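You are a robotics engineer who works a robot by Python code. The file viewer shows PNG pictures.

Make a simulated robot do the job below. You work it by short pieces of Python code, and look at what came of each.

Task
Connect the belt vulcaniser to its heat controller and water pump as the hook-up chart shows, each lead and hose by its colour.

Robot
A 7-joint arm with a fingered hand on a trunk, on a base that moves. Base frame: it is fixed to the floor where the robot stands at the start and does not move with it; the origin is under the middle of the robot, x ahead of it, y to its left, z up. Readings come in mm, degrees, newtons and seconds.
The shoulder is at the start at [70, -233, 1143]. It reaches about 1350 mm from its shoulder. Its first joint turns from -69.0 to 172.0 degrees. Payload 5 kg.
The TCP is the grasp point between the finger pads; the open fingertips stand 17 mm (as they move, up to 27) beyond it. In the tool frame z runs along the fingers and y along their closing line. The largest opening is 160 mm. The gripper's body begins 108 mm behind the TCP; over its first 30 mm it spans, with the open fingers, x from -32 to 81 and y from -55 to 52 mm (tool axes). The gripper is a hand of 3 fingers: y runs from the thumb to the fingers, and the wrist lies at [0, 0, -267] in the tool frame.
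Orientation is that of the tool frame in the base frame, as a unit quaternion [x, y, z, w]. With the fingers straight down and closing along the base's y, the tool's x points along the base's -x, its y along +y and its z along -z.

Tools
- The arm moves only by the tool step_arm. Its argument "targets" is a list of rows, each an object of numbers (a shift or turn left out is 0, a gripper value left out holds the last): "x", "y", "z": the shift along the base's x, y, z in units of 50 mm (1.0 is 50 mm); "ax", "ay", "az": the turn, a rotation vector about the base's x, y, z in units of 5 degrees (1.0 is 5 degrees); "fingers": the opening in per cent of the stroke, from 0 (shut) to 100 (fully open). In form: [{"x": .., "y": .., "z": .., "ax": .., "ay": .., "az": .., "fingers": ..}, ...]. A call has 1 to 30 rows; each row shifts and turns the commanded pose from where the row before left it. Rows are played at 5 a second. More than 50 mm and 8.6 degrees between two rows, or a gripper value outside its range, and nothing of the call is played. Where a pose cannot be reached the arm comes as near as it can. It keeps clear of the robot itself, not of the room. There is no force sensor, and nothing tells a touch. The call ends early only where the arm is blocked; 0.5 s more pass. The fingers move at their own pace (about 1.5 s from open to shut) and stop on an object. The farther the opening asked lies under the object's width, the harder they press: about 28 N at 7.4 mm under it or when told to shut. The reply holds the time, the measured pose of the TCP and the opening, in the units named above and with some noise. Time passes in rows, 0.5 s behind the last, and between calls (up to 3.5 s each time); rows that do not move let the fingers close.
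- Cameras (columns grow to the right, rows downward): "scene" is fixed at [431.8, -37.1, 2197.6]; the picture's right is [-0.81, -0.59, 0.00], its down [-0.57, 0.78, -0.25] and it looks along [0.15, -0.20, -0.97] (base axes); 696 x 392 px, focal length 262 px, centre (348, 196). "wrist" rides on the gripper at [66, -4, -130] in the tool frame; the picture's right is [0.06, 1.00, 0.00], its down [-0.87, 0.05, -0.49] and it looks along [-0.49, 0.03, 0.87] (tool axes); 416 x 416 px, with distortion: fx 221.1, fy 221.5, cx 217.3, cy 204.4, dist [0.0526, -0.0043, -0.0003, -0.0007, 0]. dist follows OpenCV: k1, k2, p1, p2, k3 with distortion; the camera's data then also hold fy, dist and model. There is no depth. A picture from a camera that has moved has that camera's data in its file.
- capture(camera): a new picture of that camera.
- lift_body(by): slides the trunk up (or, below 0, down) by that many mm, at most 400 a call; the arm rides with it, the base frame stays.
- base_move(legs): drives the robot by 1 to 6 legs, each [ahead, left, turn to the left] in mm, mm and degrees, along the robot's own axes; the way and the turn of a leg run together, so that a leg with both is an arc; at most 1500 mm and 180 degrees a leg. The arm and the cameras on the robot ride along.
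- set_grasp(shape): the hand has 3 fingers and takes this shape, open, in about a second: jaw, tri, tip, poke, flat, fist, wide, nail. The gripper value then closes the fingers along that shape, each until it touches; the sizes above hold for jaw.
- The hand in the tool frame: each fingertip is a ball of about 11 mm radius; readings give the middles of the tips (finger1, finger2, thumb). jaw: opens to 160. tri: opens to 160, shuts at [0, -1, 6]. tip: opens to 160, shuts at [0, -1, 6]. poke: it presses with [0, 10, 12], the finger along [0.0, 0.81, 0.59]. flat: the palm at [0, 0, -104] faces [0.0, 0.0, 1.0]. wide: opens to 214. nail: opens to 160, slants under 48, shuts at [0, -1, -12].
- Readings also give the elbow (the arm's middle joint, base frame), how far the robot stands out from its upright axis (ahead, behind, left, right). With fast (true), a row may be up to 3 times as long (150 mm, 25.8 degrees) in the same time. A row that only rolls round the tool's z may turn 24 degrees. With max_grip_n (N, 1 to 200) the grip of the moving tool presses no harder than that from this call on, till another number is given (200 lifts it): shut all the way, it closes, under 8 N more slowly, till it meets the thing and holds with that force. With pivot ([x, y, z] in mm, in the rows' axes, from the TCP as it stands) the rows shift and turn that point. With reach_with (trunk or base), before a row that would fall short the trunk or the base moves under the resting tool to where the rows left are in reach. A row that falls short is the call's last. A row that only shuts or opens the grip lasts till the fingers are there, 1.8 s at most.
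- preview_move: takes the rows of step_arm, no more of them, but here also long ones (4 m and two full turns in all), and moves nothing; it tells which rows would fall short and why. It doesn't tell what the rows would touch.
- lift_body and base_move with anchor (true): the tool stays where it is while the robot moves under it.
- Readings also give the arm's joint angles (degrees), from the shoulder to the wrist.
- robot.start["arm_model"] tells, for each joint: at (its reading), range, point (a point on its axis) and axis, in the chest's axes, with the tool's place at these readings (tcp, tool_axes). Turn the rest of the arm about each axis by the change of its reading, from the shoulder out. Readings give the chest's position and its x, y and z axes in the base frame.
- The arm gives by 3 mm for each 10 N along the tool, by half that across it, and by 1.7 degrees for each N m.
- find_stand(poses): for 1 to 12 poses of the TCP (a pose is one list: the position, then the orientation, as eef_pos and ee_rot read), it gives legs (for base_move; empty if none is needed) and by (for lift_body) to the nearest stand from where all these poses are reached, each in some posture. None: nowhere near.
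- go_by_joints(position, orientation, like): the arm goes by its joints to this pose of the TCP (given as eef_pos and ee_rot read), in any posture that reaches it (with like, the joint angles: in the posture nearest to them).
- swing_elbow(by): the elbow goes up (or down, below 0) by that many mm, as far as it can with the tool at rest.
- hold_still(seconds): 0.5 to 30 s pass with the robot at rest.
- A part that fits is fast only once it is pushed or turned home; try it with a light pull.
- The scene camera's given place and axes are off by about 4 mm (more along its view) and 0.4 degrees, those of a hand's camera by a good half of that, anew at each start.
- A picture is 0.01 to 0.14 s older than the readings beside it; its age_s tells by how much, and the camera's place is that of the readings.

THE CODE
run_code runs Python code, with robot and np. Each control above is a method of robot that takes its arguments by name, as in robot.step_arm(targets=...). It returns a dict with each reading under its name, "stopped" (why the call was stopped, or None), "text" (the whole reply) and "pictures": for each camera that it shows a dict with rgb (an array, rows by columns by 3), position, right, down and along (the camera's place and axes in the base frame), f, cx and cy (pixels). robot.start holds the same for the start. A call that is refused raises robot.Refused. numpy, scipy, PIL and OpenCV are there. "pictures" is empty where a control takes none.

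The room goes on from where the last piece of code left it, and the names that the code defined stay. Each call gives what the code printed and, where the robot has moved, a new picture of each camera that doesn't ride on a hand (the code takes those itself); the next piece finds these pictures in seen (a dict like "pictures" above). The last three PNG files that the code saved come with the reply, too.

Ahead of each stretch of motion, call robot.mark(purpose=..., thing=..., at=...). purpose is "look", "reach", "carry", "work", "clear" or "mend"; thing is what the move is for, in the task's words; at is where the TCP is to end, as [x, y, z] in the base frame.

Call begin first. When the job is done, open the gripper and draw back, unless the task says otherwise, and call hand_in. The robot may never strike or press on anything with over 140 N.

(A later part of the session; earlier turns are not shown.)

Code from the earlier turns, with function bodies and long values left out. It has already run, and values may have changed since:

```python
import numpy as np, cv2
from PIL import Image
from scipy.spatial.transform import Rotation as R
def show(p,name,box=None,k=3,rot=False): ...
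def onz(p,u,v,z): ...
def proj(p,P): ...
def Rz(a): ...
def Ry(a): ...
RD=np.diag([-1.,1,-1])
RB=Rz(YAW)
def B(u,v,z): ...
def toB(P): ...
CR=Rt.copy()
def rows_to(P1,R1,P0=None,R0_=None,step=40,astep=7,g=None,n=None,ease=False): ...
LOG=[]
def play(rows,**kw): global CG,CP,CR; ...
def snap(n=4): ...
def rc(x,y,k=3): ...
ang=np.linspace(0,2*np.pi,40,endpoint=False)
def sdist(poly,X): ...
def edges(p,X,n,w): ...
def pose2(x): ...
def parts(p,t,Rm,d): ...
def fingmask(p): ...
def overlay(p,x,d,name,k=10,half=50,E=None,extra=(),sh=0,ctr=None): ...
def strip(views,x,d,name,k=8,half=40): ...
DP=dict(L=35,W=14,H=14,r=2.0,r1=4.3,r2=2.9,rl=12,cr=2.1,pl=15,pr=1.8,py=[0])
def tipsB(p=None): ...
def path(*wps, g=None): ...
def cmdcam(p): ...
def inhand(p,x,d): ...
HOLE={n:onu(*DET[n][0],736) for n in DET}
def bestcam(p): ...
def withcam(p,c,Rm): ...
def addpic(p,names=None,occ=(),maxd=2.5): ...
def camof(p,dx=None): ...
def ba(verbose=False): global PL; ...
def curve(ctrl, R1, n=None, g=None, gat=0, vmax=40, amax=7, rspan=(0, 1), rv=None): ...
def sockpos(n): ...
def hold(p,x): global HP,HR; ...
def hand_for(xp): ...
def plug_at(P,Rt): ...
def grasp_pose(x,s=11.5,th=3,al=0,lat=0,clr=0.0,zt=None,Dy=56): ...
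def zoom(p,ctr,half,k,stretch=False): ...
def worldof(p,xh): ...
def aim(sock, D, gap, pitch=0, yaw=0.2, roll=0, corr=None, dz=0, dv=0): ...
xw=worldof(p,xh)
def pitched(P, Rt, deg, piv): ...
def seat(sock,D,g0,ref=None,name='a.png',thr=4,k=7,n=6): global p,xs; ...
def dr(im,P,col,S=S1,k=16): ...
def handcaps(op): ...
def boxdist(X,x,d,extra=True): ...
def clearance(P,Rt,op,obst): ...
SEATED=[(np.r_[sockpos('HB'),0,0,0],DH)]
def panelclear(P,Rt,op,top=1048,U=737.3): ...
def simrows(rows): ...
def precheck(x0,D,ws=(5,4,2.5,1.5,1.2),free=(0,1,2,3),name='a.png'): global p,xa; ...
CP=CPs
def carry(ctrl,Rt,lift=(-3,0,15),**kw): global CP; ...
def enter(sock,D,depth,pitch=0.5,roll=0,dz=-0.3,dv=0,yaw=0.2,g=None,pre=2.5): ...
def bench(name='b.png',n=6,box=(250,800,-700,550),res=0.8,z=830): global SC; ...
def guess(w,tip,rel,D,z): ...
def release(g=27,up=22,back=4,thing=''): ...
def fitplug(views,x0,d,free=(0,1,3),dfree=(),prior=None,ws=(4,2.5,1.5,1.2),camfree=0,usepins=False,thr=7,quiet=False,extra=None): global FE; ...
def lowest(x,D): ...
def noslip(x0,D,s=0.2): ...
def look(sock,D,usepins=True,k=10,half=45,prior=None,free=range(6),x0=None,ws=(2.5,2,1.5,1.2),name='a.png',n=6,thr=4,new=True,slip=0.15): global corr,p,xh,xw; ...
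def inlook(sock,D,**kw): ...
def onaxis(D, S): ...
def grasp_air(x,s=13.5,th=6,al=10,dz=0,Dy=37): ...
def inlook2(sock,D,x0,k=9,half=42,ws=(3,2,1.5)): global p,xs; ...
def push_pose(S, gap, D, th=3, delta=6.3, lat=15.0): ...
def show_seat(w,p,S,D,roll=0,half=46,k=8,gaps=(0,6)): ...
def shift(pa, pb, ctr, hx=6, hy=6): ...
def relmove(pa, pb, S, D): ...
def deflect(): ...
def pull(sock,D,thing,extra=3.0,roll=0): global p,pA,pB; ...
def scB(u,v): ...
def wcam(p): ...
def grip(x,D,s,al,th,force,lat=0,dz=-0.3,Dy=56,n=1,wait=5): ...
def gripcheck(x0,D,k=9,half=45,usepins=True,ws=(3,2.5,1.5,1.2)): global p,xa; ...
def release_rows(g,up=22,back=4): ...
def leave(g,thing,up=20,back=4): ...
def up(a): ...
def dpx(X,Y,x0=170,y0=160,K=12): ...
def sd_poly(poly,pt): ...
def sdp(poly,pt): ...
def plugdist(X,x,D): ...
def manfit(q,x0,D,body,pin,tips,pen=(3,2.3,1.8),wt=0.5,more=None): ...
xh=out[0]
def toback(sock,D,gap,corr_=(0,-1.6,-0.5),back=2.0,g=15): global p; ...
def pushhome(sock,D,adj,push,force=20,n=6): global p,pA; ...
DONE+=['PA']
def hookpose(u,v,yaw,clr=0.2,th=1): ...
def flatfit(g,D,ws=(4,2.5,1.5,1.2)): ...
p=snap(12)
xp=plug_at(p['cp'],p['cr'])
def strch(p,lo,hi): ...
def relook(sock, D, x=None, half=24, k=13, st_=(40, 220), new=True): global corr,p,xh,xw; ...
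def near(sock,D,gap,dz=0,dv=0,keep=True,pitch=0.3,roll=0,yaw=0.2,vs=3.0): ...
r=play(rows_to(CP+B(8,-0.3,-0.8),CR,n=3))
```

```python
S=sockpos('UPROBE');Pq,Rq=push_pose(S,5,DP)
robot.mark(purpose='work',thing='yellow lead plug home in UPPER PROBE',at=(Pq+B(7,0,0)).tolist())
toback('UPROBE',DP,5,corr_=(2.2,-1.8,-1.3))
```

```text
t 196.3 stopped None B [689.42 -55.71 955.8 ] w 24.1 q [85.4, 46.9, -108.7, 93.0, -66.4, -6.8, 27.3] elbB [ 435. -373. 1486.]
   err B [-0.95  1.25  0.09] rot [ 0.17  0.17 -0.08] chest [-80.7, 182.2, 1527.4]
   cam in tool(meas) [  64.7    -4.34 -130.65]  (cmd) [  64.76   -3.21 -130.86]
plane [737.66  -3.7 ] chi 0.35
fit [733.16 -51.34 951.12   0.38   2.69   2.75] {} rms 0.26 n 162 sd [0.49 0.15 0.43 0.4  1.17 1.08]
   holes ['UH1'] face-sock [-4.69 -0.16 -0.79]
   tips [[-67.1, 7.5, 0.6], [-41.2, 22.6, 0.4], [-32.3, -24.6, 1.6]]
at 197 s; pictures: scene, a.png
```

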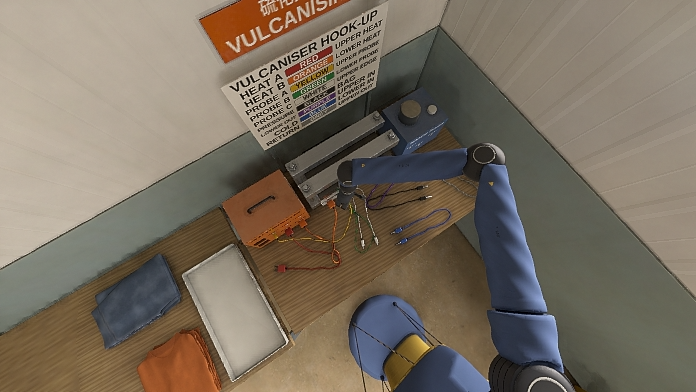

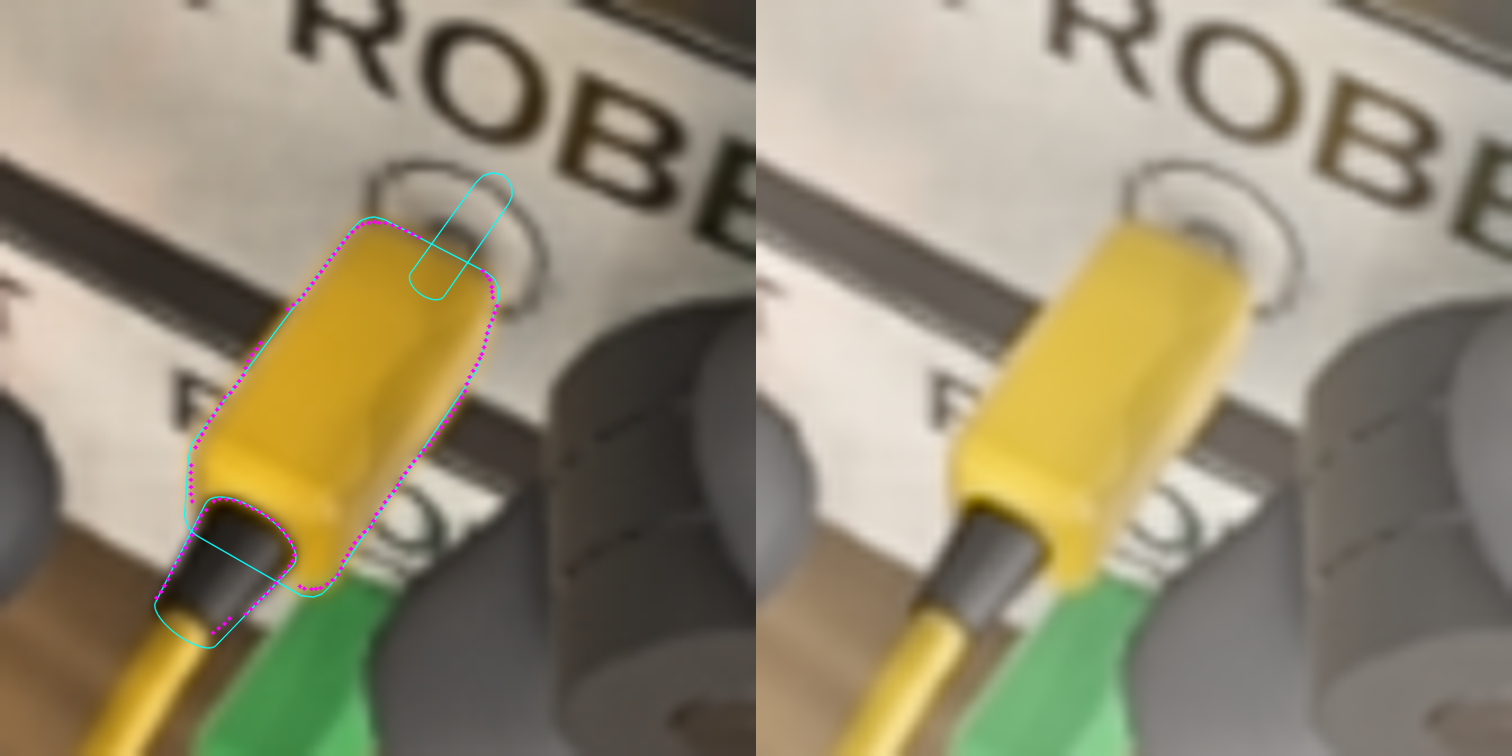

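```python
pushhome('UPROBE',DP,(0,-1.0,-0.3),14.5)
```

```text
t 199.6 stopped None B [690.23 -57.01 956.3 ] w 0.0 q [85.4, 47.0, -108.7, 93.0, -66.4, -6.8, 27.2] elbB [ 438. -371. 1483.]
   err B [-0.14  0.96  0.89] rot [ 0.27  0.22 -0.08] chest [-80.7, 182.0, 1527.3]
[[15.6, 6.4, 5.6], [-15.1, 11.9, 5.8], [-0.1, -9.0, 3.5]]
t 201.1 stopped None B [695.64 -56.88 955.4 ] w 0.0 q [85.3, 46.2, -108.7, 91.1, -66.6, -6.1, 25.9] elbB [ 440. -366. 1482.]
   err B [-9.23  1.08 -0.01] rot [-0.14  0.54  0.26] chest [-83.4, 184.2, 1525.9]
[[15.6, 6.4, 5.6], [-15.4, 12.6, 6.2], [-0.1, -8.1, 3.6]]
   cam in tool(meas) [  65.58   -3.43 -129.93]  (cmd) [  71.87    1.36 -131.  ]
plane [737.62  -3.58] chi 0.35
   deflect -7.362663670654395 ['UH1']
   panel moved -3.87 plug moved 3.61 plug toward panel 7.48
at 201 s; pictures: scene, a.png
```

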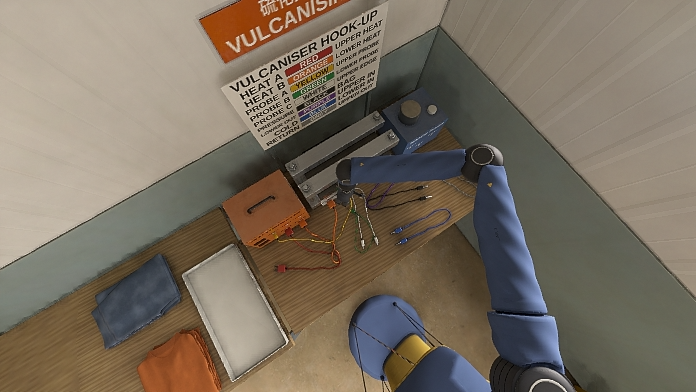

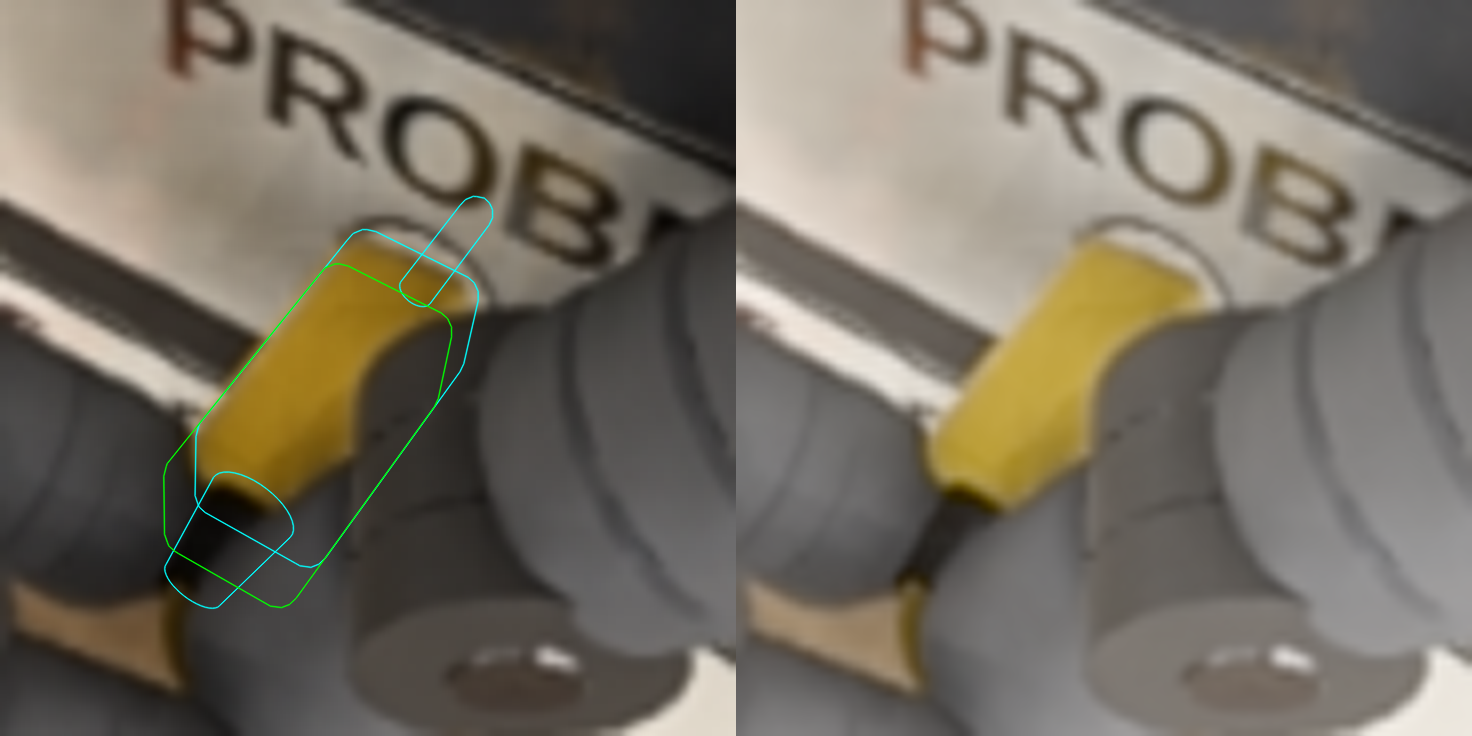

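```python
pull('UPROBE',DP,'yellow lead plug in UPPER PROBE',extra=3.5)
bench(box=(350,800,-300,500),res=0.55,n=8)
```

```text
t 202.2 stopped None B [694.78 -56.89 955.7 ] w 0.0 q [85.3, 46.8, -108.5, 92.4, -66.6, -7.0, 26.7] elbB [ 436. -372. 1482.]
   err B [0.78 1.08 0.29] rot [ 0.   -0.03  0.14] chest [-80.5, 181.4, 1525.7]
   cam in tool(meas) [  66.83   -4.55 -130.35]  (cmd) [  65.66   -4.16 -130.57]
plane [737.64  -3.65] chi 0.35
   panel moved 1.23 plug moved 1.74 plug toward panel 0.51
   deflection now 1.0
at 202 s; pictures: scene, a.png, b.png
```

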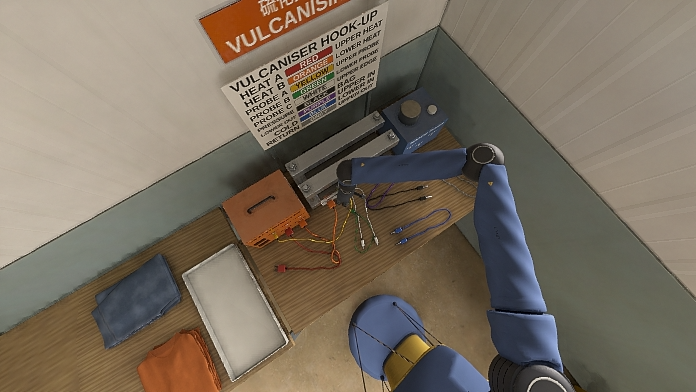

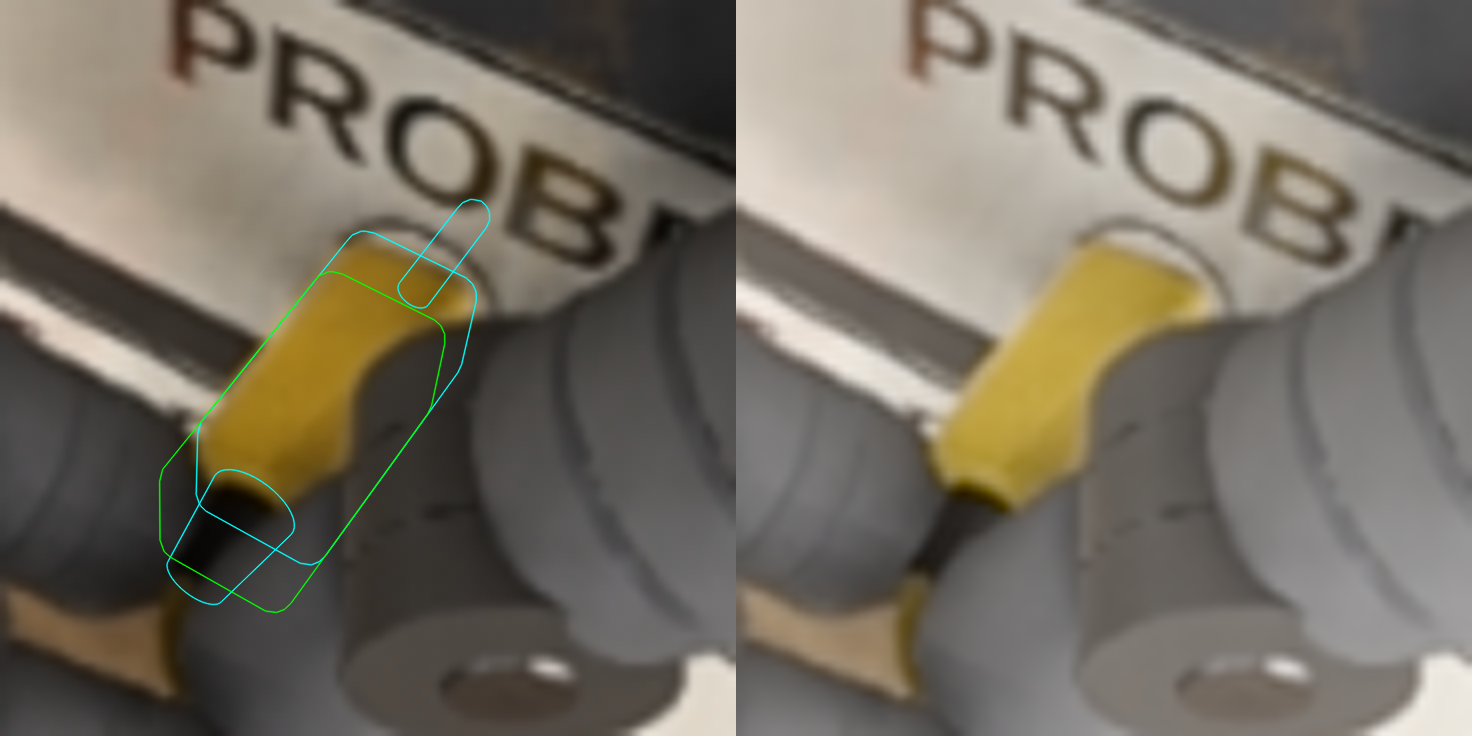

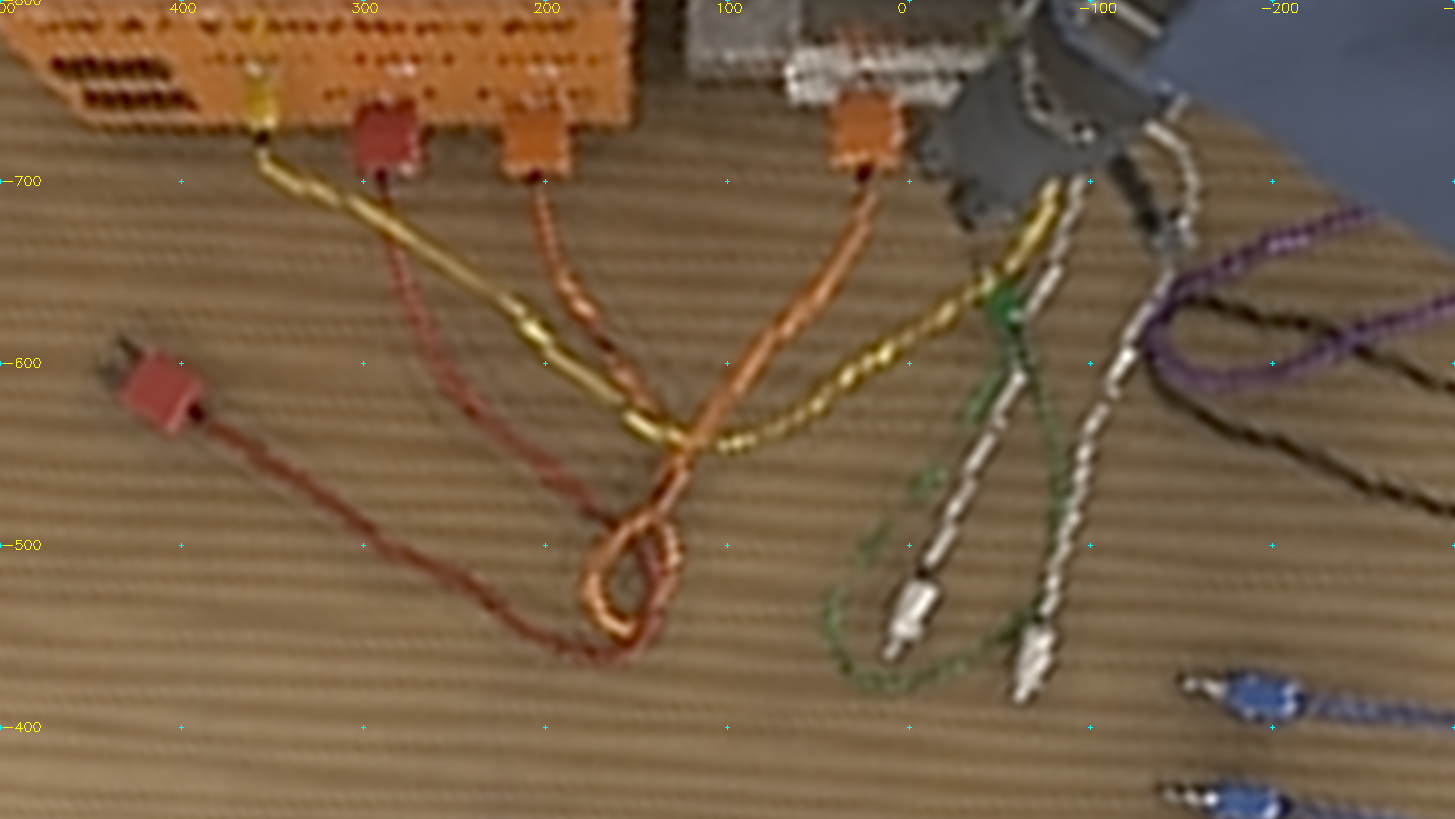

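```python
DONE+=['UPROBE'];SEATED.append((np.r_[sockpos('UPROBE'),0,0,0],DP))
print([ (j['range']) for j in robot.start['arm_model']['joints']] if 'joints' in robot.start['arm_model'] else robot.start['arm_model'])
def find(u,v,z): return min(LOG,key=lambda l:np.linalg.norm(toB(l['cp'])-[u,v,z]))
w1=wcam(find(619,4,897));w2=wcam(find(503,41,837))
for nm,w,pts in (('wl',w1,((885,680),(845,860),(790,1000),(720,1240))),('wr',w1,((1090,680),(1050,800),(1020,1000),(1030,1240))),('g',w1,((835,790),(900,900),(965,1060),(990,1240))),('loop',w2,((705,740),(760,870),(910,948),(1020,870),(1050,720))),('A',w2,((920,772),(850,680))),('B',w2,((1220,675),(1110,560)))):
    print(nm,[toB(onz(w,*rc(*pt),824 if len(nm)>1 or nm=='g' else 828.6))[:2].round(0).tolist() for pt in pts])
```

```text
{'at': [-8.75, 146.87, 24.07, 100.27, -83.1, 55.75, 31.48], 'range': [[-66.0, 170.0], [-23.0, 147.0], [-147.0, 147.0], [2.0, 144.0], [-84.0, 84.0], [-115.0, 115.0], [-172.0, 172.0]], 'point': [[66.9, -140.3, 1.3], [66.9, -228.2, 1.7], [88.0, -319.7, 141.6], [172.5, -520.3, 471.2], [564.7, -354.4, 474.1], [605.6, -421.2, 421.8], [605.8, -421.7, 366.8]], 'axis': [[0.0, -1.0, 0.0044], [-0.9888, 0.0007, 0.1495], [0.1252, -0.543, 0.8304], [-0.3286, 0.767, 0.5511], [0.29, -0.4734, 0.8318], [0.8529, 0.5221, -0.0002], [0.0046, -0.0079, -1.0]], 'slides': [False, False, False, False, False, False, False], 'tcp': [606.8, -423.3, 155.1], 'tool_axes': [[-1.0, 0.0, -0.0046], [0.0, 1.0, -0.0079], [0.0046, -0.0079, -1.0]]}
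wl [[659.0, -90.0], [598.0, -71.0], [561.0, -52.0], [513.0, -32.0]]
wr [[665.0, -157.0], [622.0, -134.0], [567.0, -111.0], [520.0, -101.0]]
g [[619.0, -70.0], [589.0, -85.0], [552.0, -94.0], [519.0, -92.0]]
loop [[478.0, 30.0], [450.0, 41.0], [422.0, 29.0], [417.0, -0.0], [431.0, -35.0]]
A [[442.0, 1.0], [466.0, -5.0]]
B [[415.0, -70.0], [447.0, -82.0]]
at 202 s; pictures: none, as the robot has not moved
```

```python
r=leave(15,'yellow lead plug in UPPER PROBE',up=22,back=4)
Ph,Rh=hookpose(460,-16,0)
robot.mark(purpose='reach',thing='green lead, to draw its plug out from under the other leads',at=Ph.tolist())
r=play(curve([CP+B(-70,10,15),Ph+B(20,0,110),Ph+B(0,0,50)],Rh,g=24,gat=2))
p=snap();show(p,'a.png',rot=True)
```

```text
t 204.1 stopped None B [688.12 -56.53 977.7 ] w 24.7 q [86.5, 47.7, -107.7, 94.5, -68.3, -6.8, 27.9] elbB [ 432. -378. 1490.]
   err B [-1.89  1.44  0.29] rot [ 0.01 -0.03  0.03] chest [-81.1, 182.3, 1526.6]
t 206.4 stopped None B [459.77 -14.37 887.8 ] w 37.9 q [76.9, 50.1, -110.4, 117.2, -65.8, -22.2, 75.0] elbB [ 409. -399. 1421.]
   err B [-0.23  1.63 -1.16] rot [ 0.05  0.08 -0.18] chest [-83.0, 183.0, 1521.9]
   cam in tool(meas) [  66.65   -5.56 -129.4 ]  (cmd) [  66.74   -3.84 -128.32]
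at 206 s; pictures: scene, a.png
```

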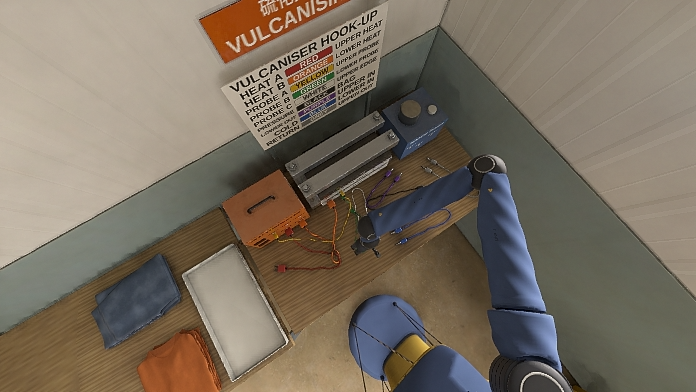

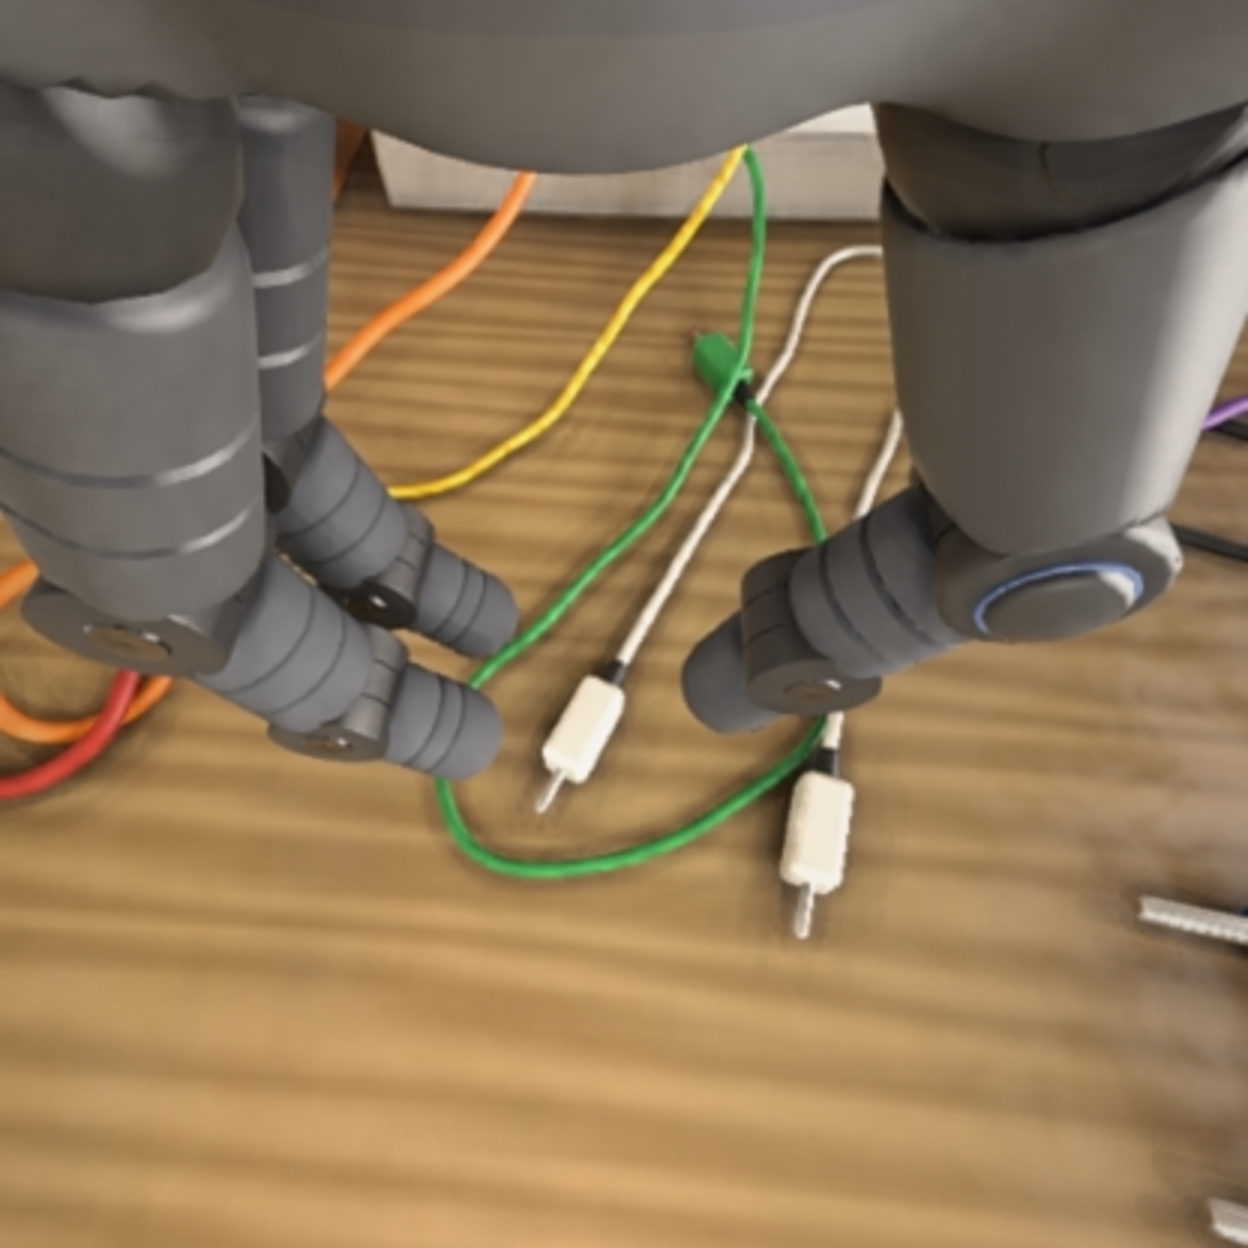

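```python
def topmap(p,box,z=825,res=0.3,marks=(),name='a.png'):
    w=wcam(p);u0,u1,v0,v1=box
    U,V=np.meshgrid(np.arange(u1,u0,-res),np.arange(v1,v0,-res),indexing='ij')
    X=np.stack([U,V,np.full_like(U,z)],-1).reshape(-1,3)@RB.T;px=proj(w,X).reshape(*U.shape,2).astype(np.float32)
    o=cv2.remap((255*(p['f32']/255)**0.8).astype(np.float32),px[...,0],px[...,1],cv2.INTER_CUBIC).clip(0,255).astype(np.uint8).copy()
    for u in range(int(np.ceil(u0/20))*20,u1+1,20):
        y=int((u1-u)/res);cv2.putText(o,str(u),(2,y+4),0,0.45,(255,255,0),1)
        for v in range(int(np.ceil(v0/20))*20,v1+1,20): cv2.drawMarker(o,(int((v1-v)/res),y),(0,255,255),cv2.MARKER_CROSS,4)
    for v in range(int(np.ceil(v0/20))*20,v1+1,20): cv2.putText(o,str(v),(int((v1-v)/res)-12,12),0,0.45,(255,255,0),1)
    for X,rr in marks:
        b=toB(X);cv2.circle(o,(int((v1-b[1])/res),int((u1-b[0])/res)),int(rr/res),(255,0,255),1)
    if name: Image.fromarray(o).save(name)
    return o
def tipmarks(P,Rt,op): return [(P+Rt@np.array(t),r_) for t,r_ in (([15,10.4+op/2,6.4],10.5),([-15,10.4+op/2,6.4],10.5),([0,-11.6-op/2,5],11.7))]
Ph,Rh=hookpose(450,-16,-22)
o=topmap(p,(380,660,-140,80),marks=tipmarks(Ph,Rh,38))
```

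```text
at 206 s; pictures: a.png
```

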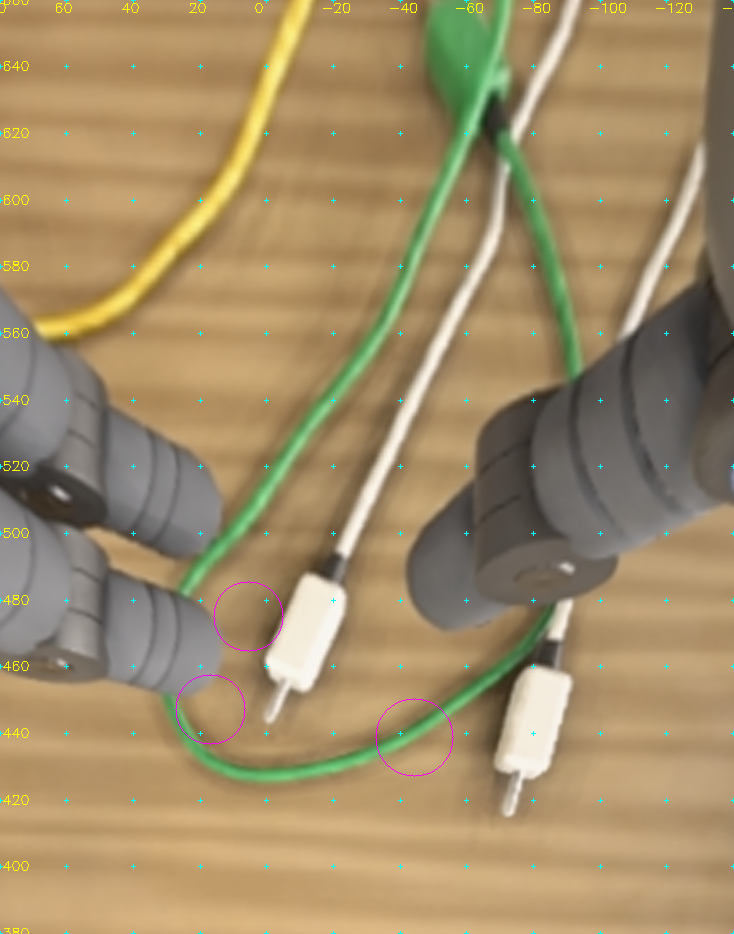

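```python
Ph,Rh=hookpose(463,-19,-6,clr=-0.5)
P1=Ph+B(-62,2,0)
robot.mark(purpose='work',thing='green lead, draw its plug out from under the other leads',at=P1.tolist())
r=play(curve([Ph+B(0,0,20),Ph],Rh,vmax=20,rspan=(0,.6))+[{}]);print(r['fingertips'])
p=snap();o=topmap(p,(380,660,-140,80))
```

```text
t 207.6 stopped None B [462.34 -18.31 838.6 ] w 38.5 q [72.6, 49.1, -110.4, 112.8, -62.5, -24.2, 76.6] elbB [ 406. -395. 1394.]
   err B [-0.66  0.69  0.34] rot [-0.13  0.15  0.2 ] chest [-83.2, 182.9, 1521.9]
[[15.1, 29.3, 5.5], [-14.6, 29.7, 6.8], [0.8, -30.4, 6.2]]
   cam in tool(meas) [  66.87   -4.5  -130.61]  (cmd) [  67.26   -3.78 -131.13]
at 208 s; pictures: scene, a.png
```

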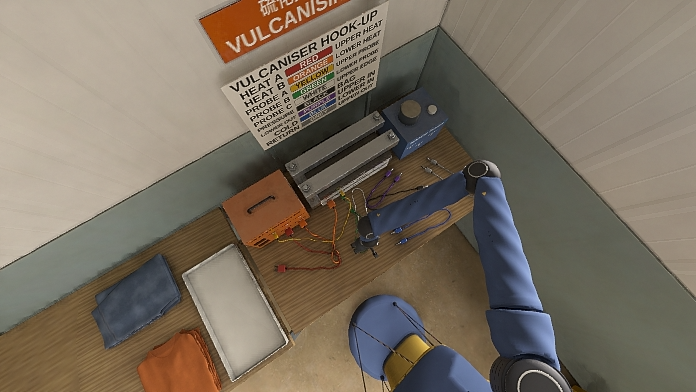

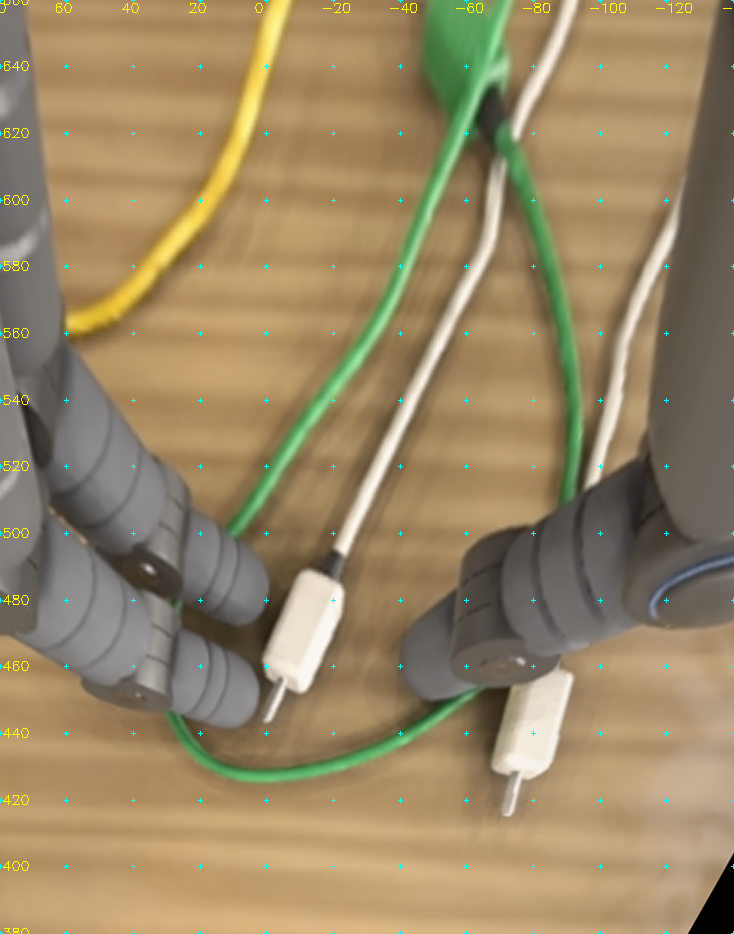

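```python
P1=CP+B(-70,2.5,-0.5)
r=play(curve([CP+B(-15,3,-0.5),P1],CR,vmax=12))
p=snap();show(p,'a.png',rot=True);o=topmap(p,(360,640,-140,80),name='c.png')
```

```text
t 209.6 stopped None B [396.08 -16.53 840.7 ] w 38.5 q [70.5, 50.3, -111.6, 120.0, -62.7, -30.3, 82.4] elbB [ 392. -404. 1381.]
   err B [ 3.08 -0.03  2.94] rot [-0.04 -0.53 -0.63] chest [-80.9, 181.8, 1522.6]
   cam in tool(meas) [  64.83   -4.97 -129.58]  (cmd) [  62.96   -3.96 -131.86]
at 210 s; pictures: scene, a.png, c.png
```

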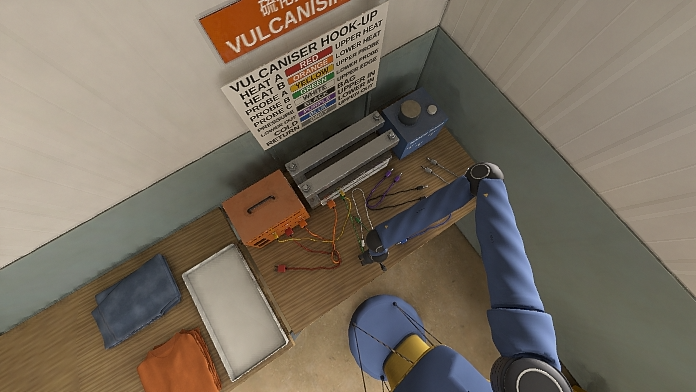

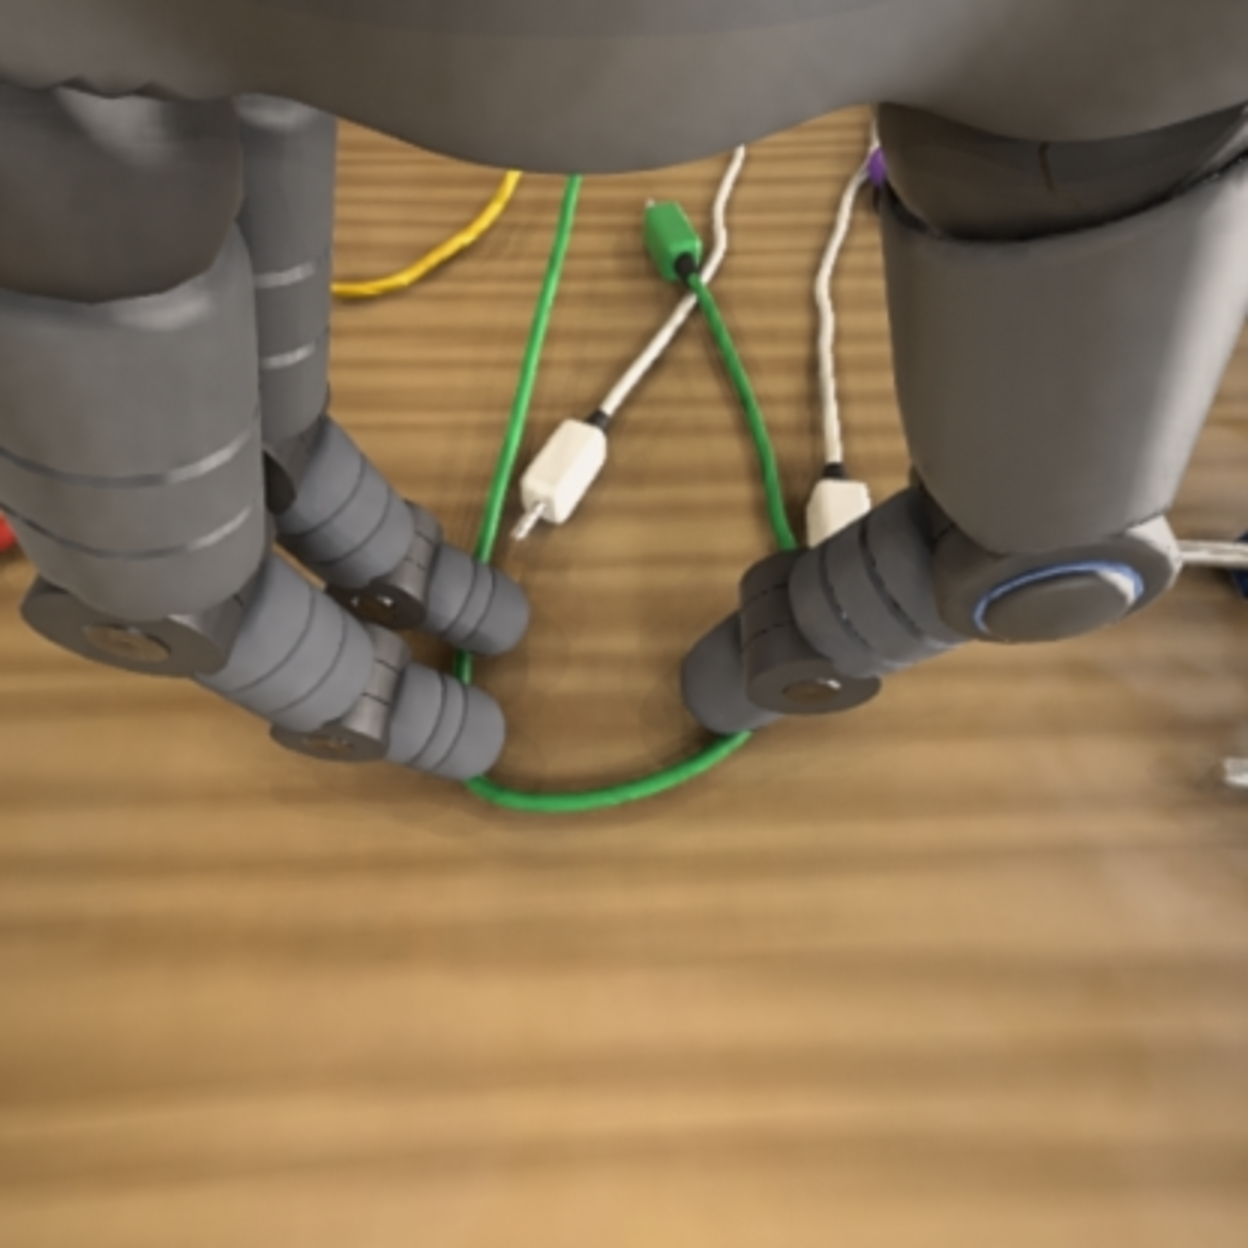

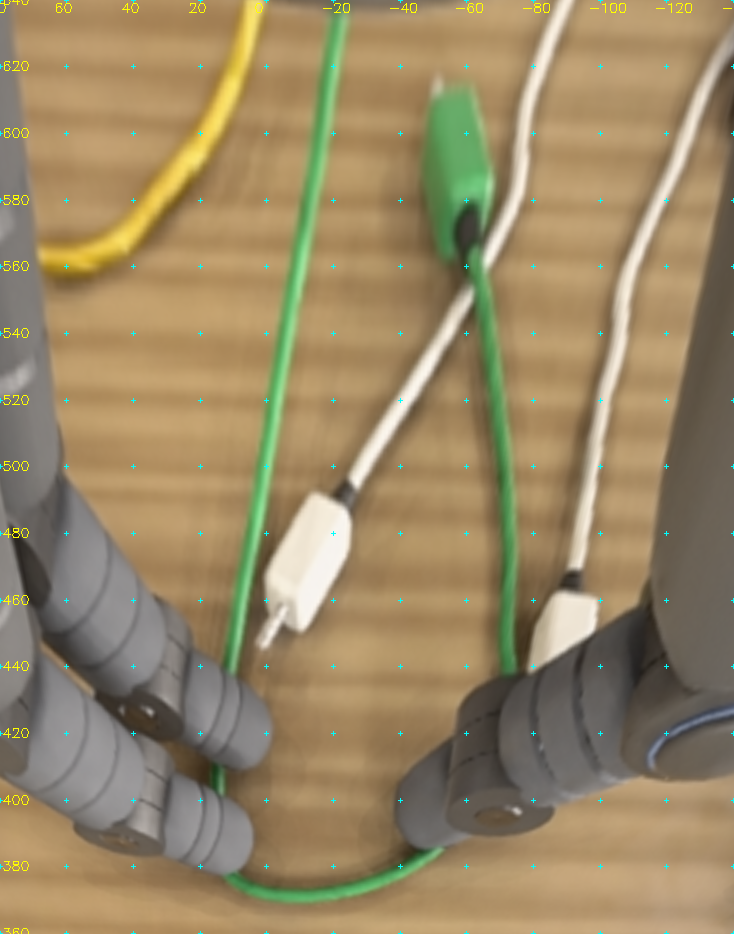

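```python
F1t=np.array([15,10.4+19,6.4]);f1=toB(CP+CR@F1t);print(f1)
Rt=RB@Rz(-44)@Ry(-1)@RD;op=66
Pt=B(f1[0]+13,f1[1]+2,0)-(Rt@np.array([15,10.4+op/2,6.4]))*[1,1,0];Pt[2]=CP[2]+0.8;print(toB(Pt),[toB(m[0]).round(0) for m in tipmarks(Pt,Rt,op)])
rw=rows_to(CP+B(7,0,0),CR,n=1)
s_=CP.copy();CP=CP+B(7,0,0);rw2=curve([Pt],Rt,amax=6);CP=s_
for i,w_ in enumerate(rw2): w_['fingers']=float(24+(op/1.6-24)*(i+1)/len(rw2))
r=play(rw+rw2);print(r['fingertips'])
p=snap();show(p,'a.png',rot=True);bench(box=(300,800,-250,250),res=0.5,n=8)
```

```text
[381.27  14.29 831.1 ]
[374.83 -25.27 838.56] [array([394.,  16., 832.]), array([416.,  -5., 832.]), array([344., -57., 834.])]
t 212.1 stopped None B [373.22 -23.93 840.6 ] w 65.6 q [68.1, 51.4, -109.6, 121.7, -64.5, -31.5, 120.4] elbB [ 381. -411. 1369.]
   err B [-1.61  1.34  2.04] rot [0.22 0.12 0.12] chest [-83.2, 183.4, 1522.8]
[[14.9, 45.1, 5.6], [-15.2, 43.1, 6.2], [0.1, -44.1, 5.4]]
   cam in tool(meas) [  65.9    -4.11 -129.8 ]  (cmd) [  67.41   -4.58 -132.13]
at 212 s; pictures: scene, a.png, b.png
```

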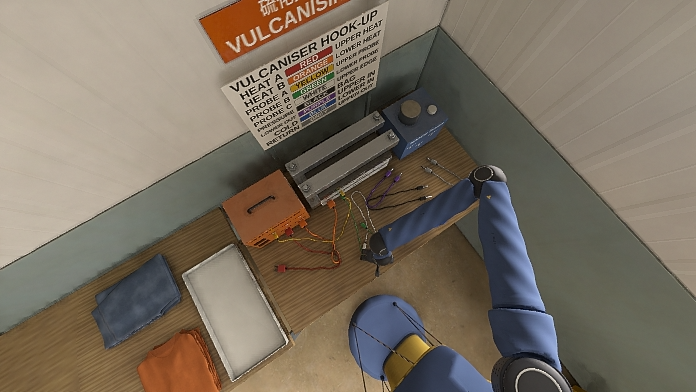

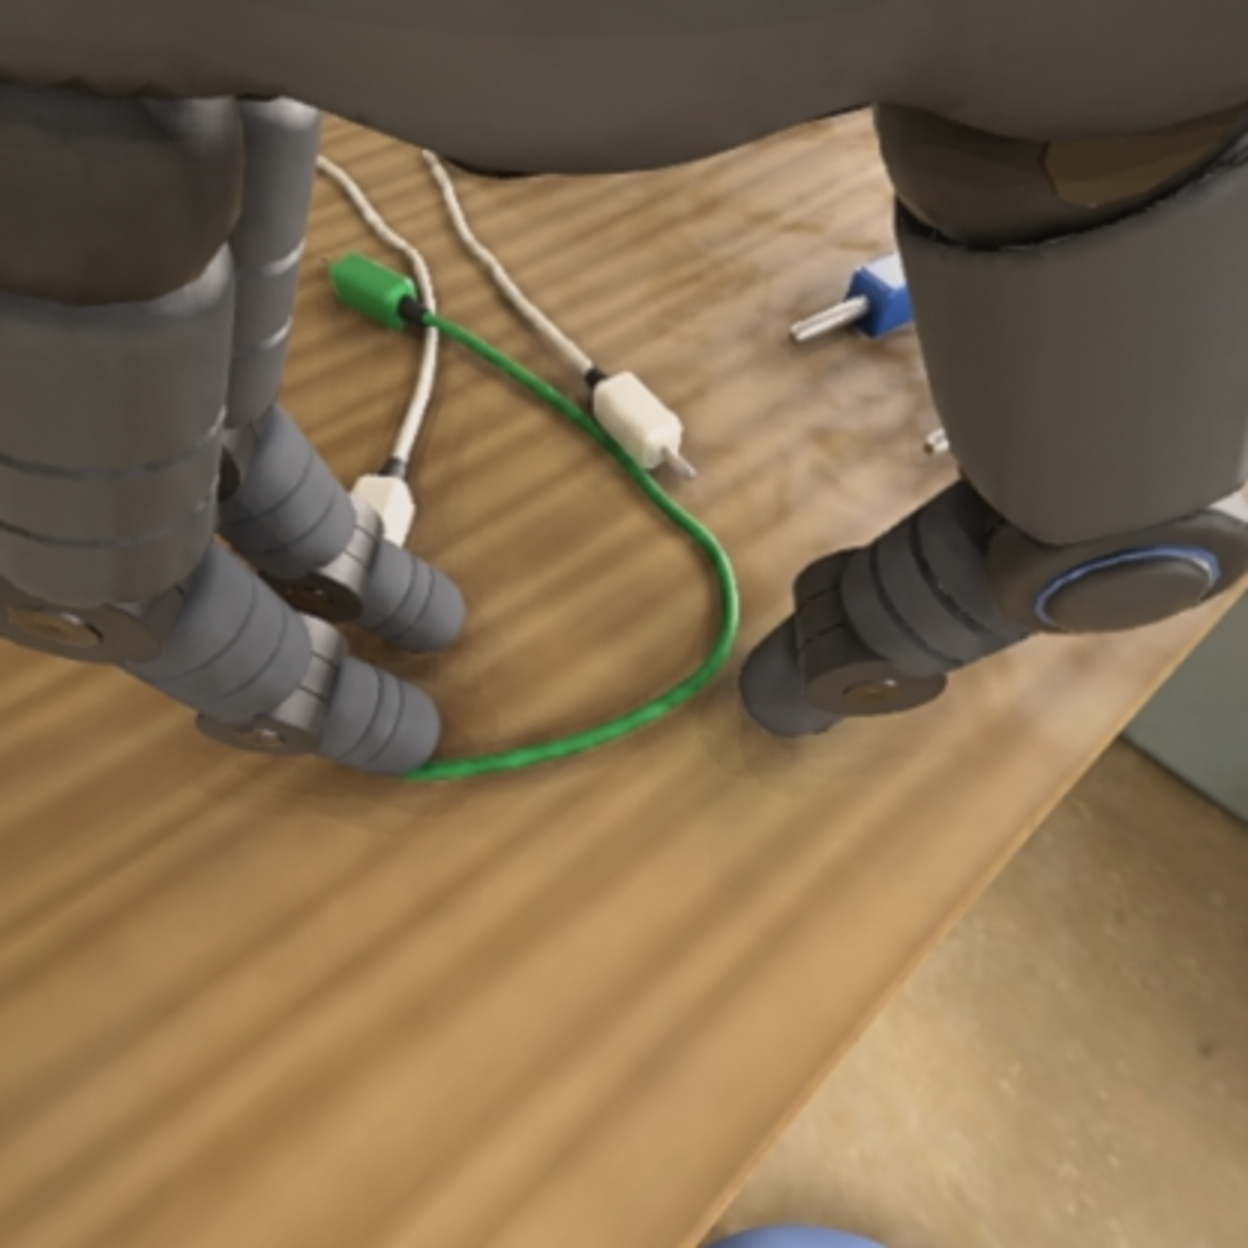

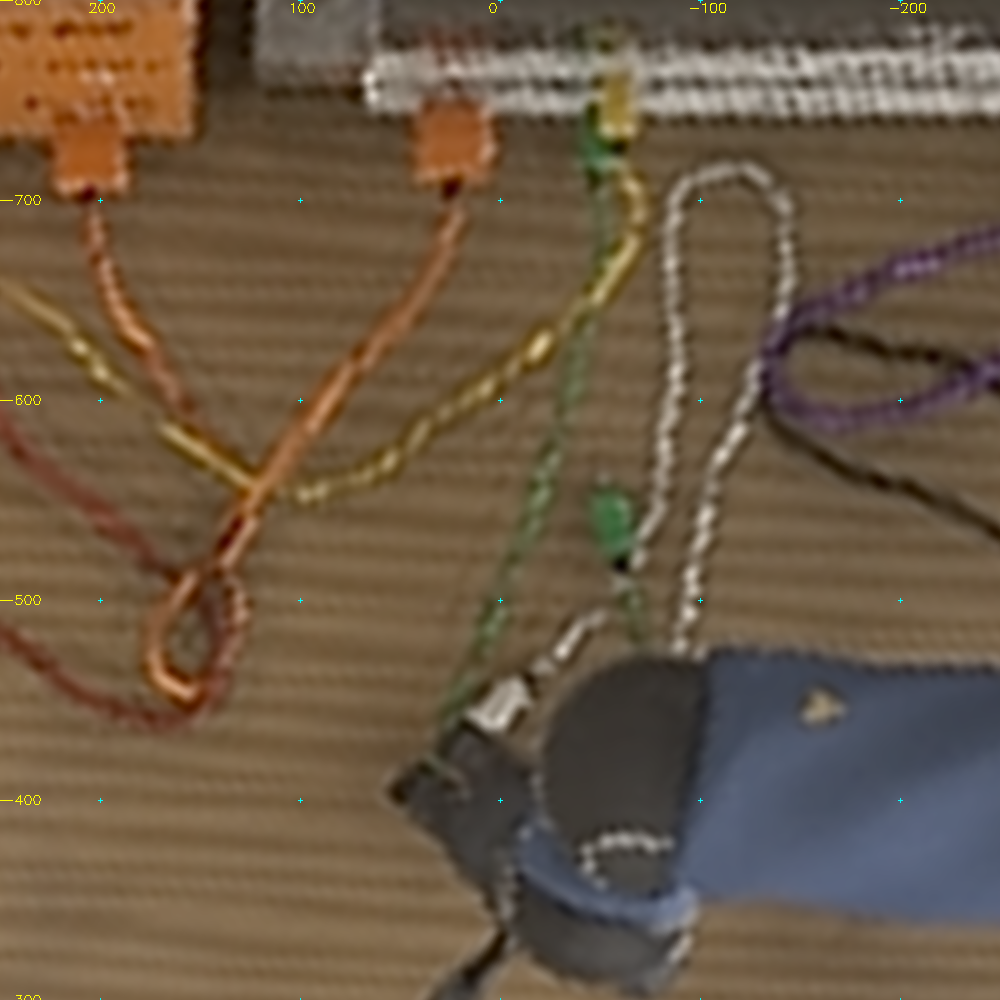

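```python
w=wcam(p);g1=guess(w,(322,262),(432,320),DP,828.6);print(g1)
Pg,Rg=grasp_pose(g1,s=4,al=4,th=1,clr=-2,Dy=33);Pp=Pg+B(-3,0,50)
robot.mark(purpose='reach',thing='green lead plug',at=Pg.tolist())
r=play(rows_to(CP+B(4,0,12),CR,n=2)+curve([CP+B(15,0,60),Pp+B(-50,0,15),Pp],Rg,g=14,gat=1,rspan=(0.05,0.9)))
p=snap();show(p,'a.png',rot=True);o=topmap(p,(420,680,-140,60),name='c.png')
```

```text
len 52.7
[550.55 -62.16 828.6   13.32   0.     0.  ]
t 215.8 stopped None B [532.73 -65.92 901.3 ] w 21.9 q [79.4, 53.4, -109.7, 109.8, -64.9, -16.4, 47.5] elbB [ 391. -425. 1448.]
   err B [-1.36  0.92  2.52] rot [-0.29  0.1   0.04] chest [-81.6, 182.3, 1522.9]
   cam in tool(meas) [  66.25   -5.   -128.33]  (cmd) [  66.82   -3.21 -131.1 ]
at 216 s; pictures: scene, a.png, c.png
```

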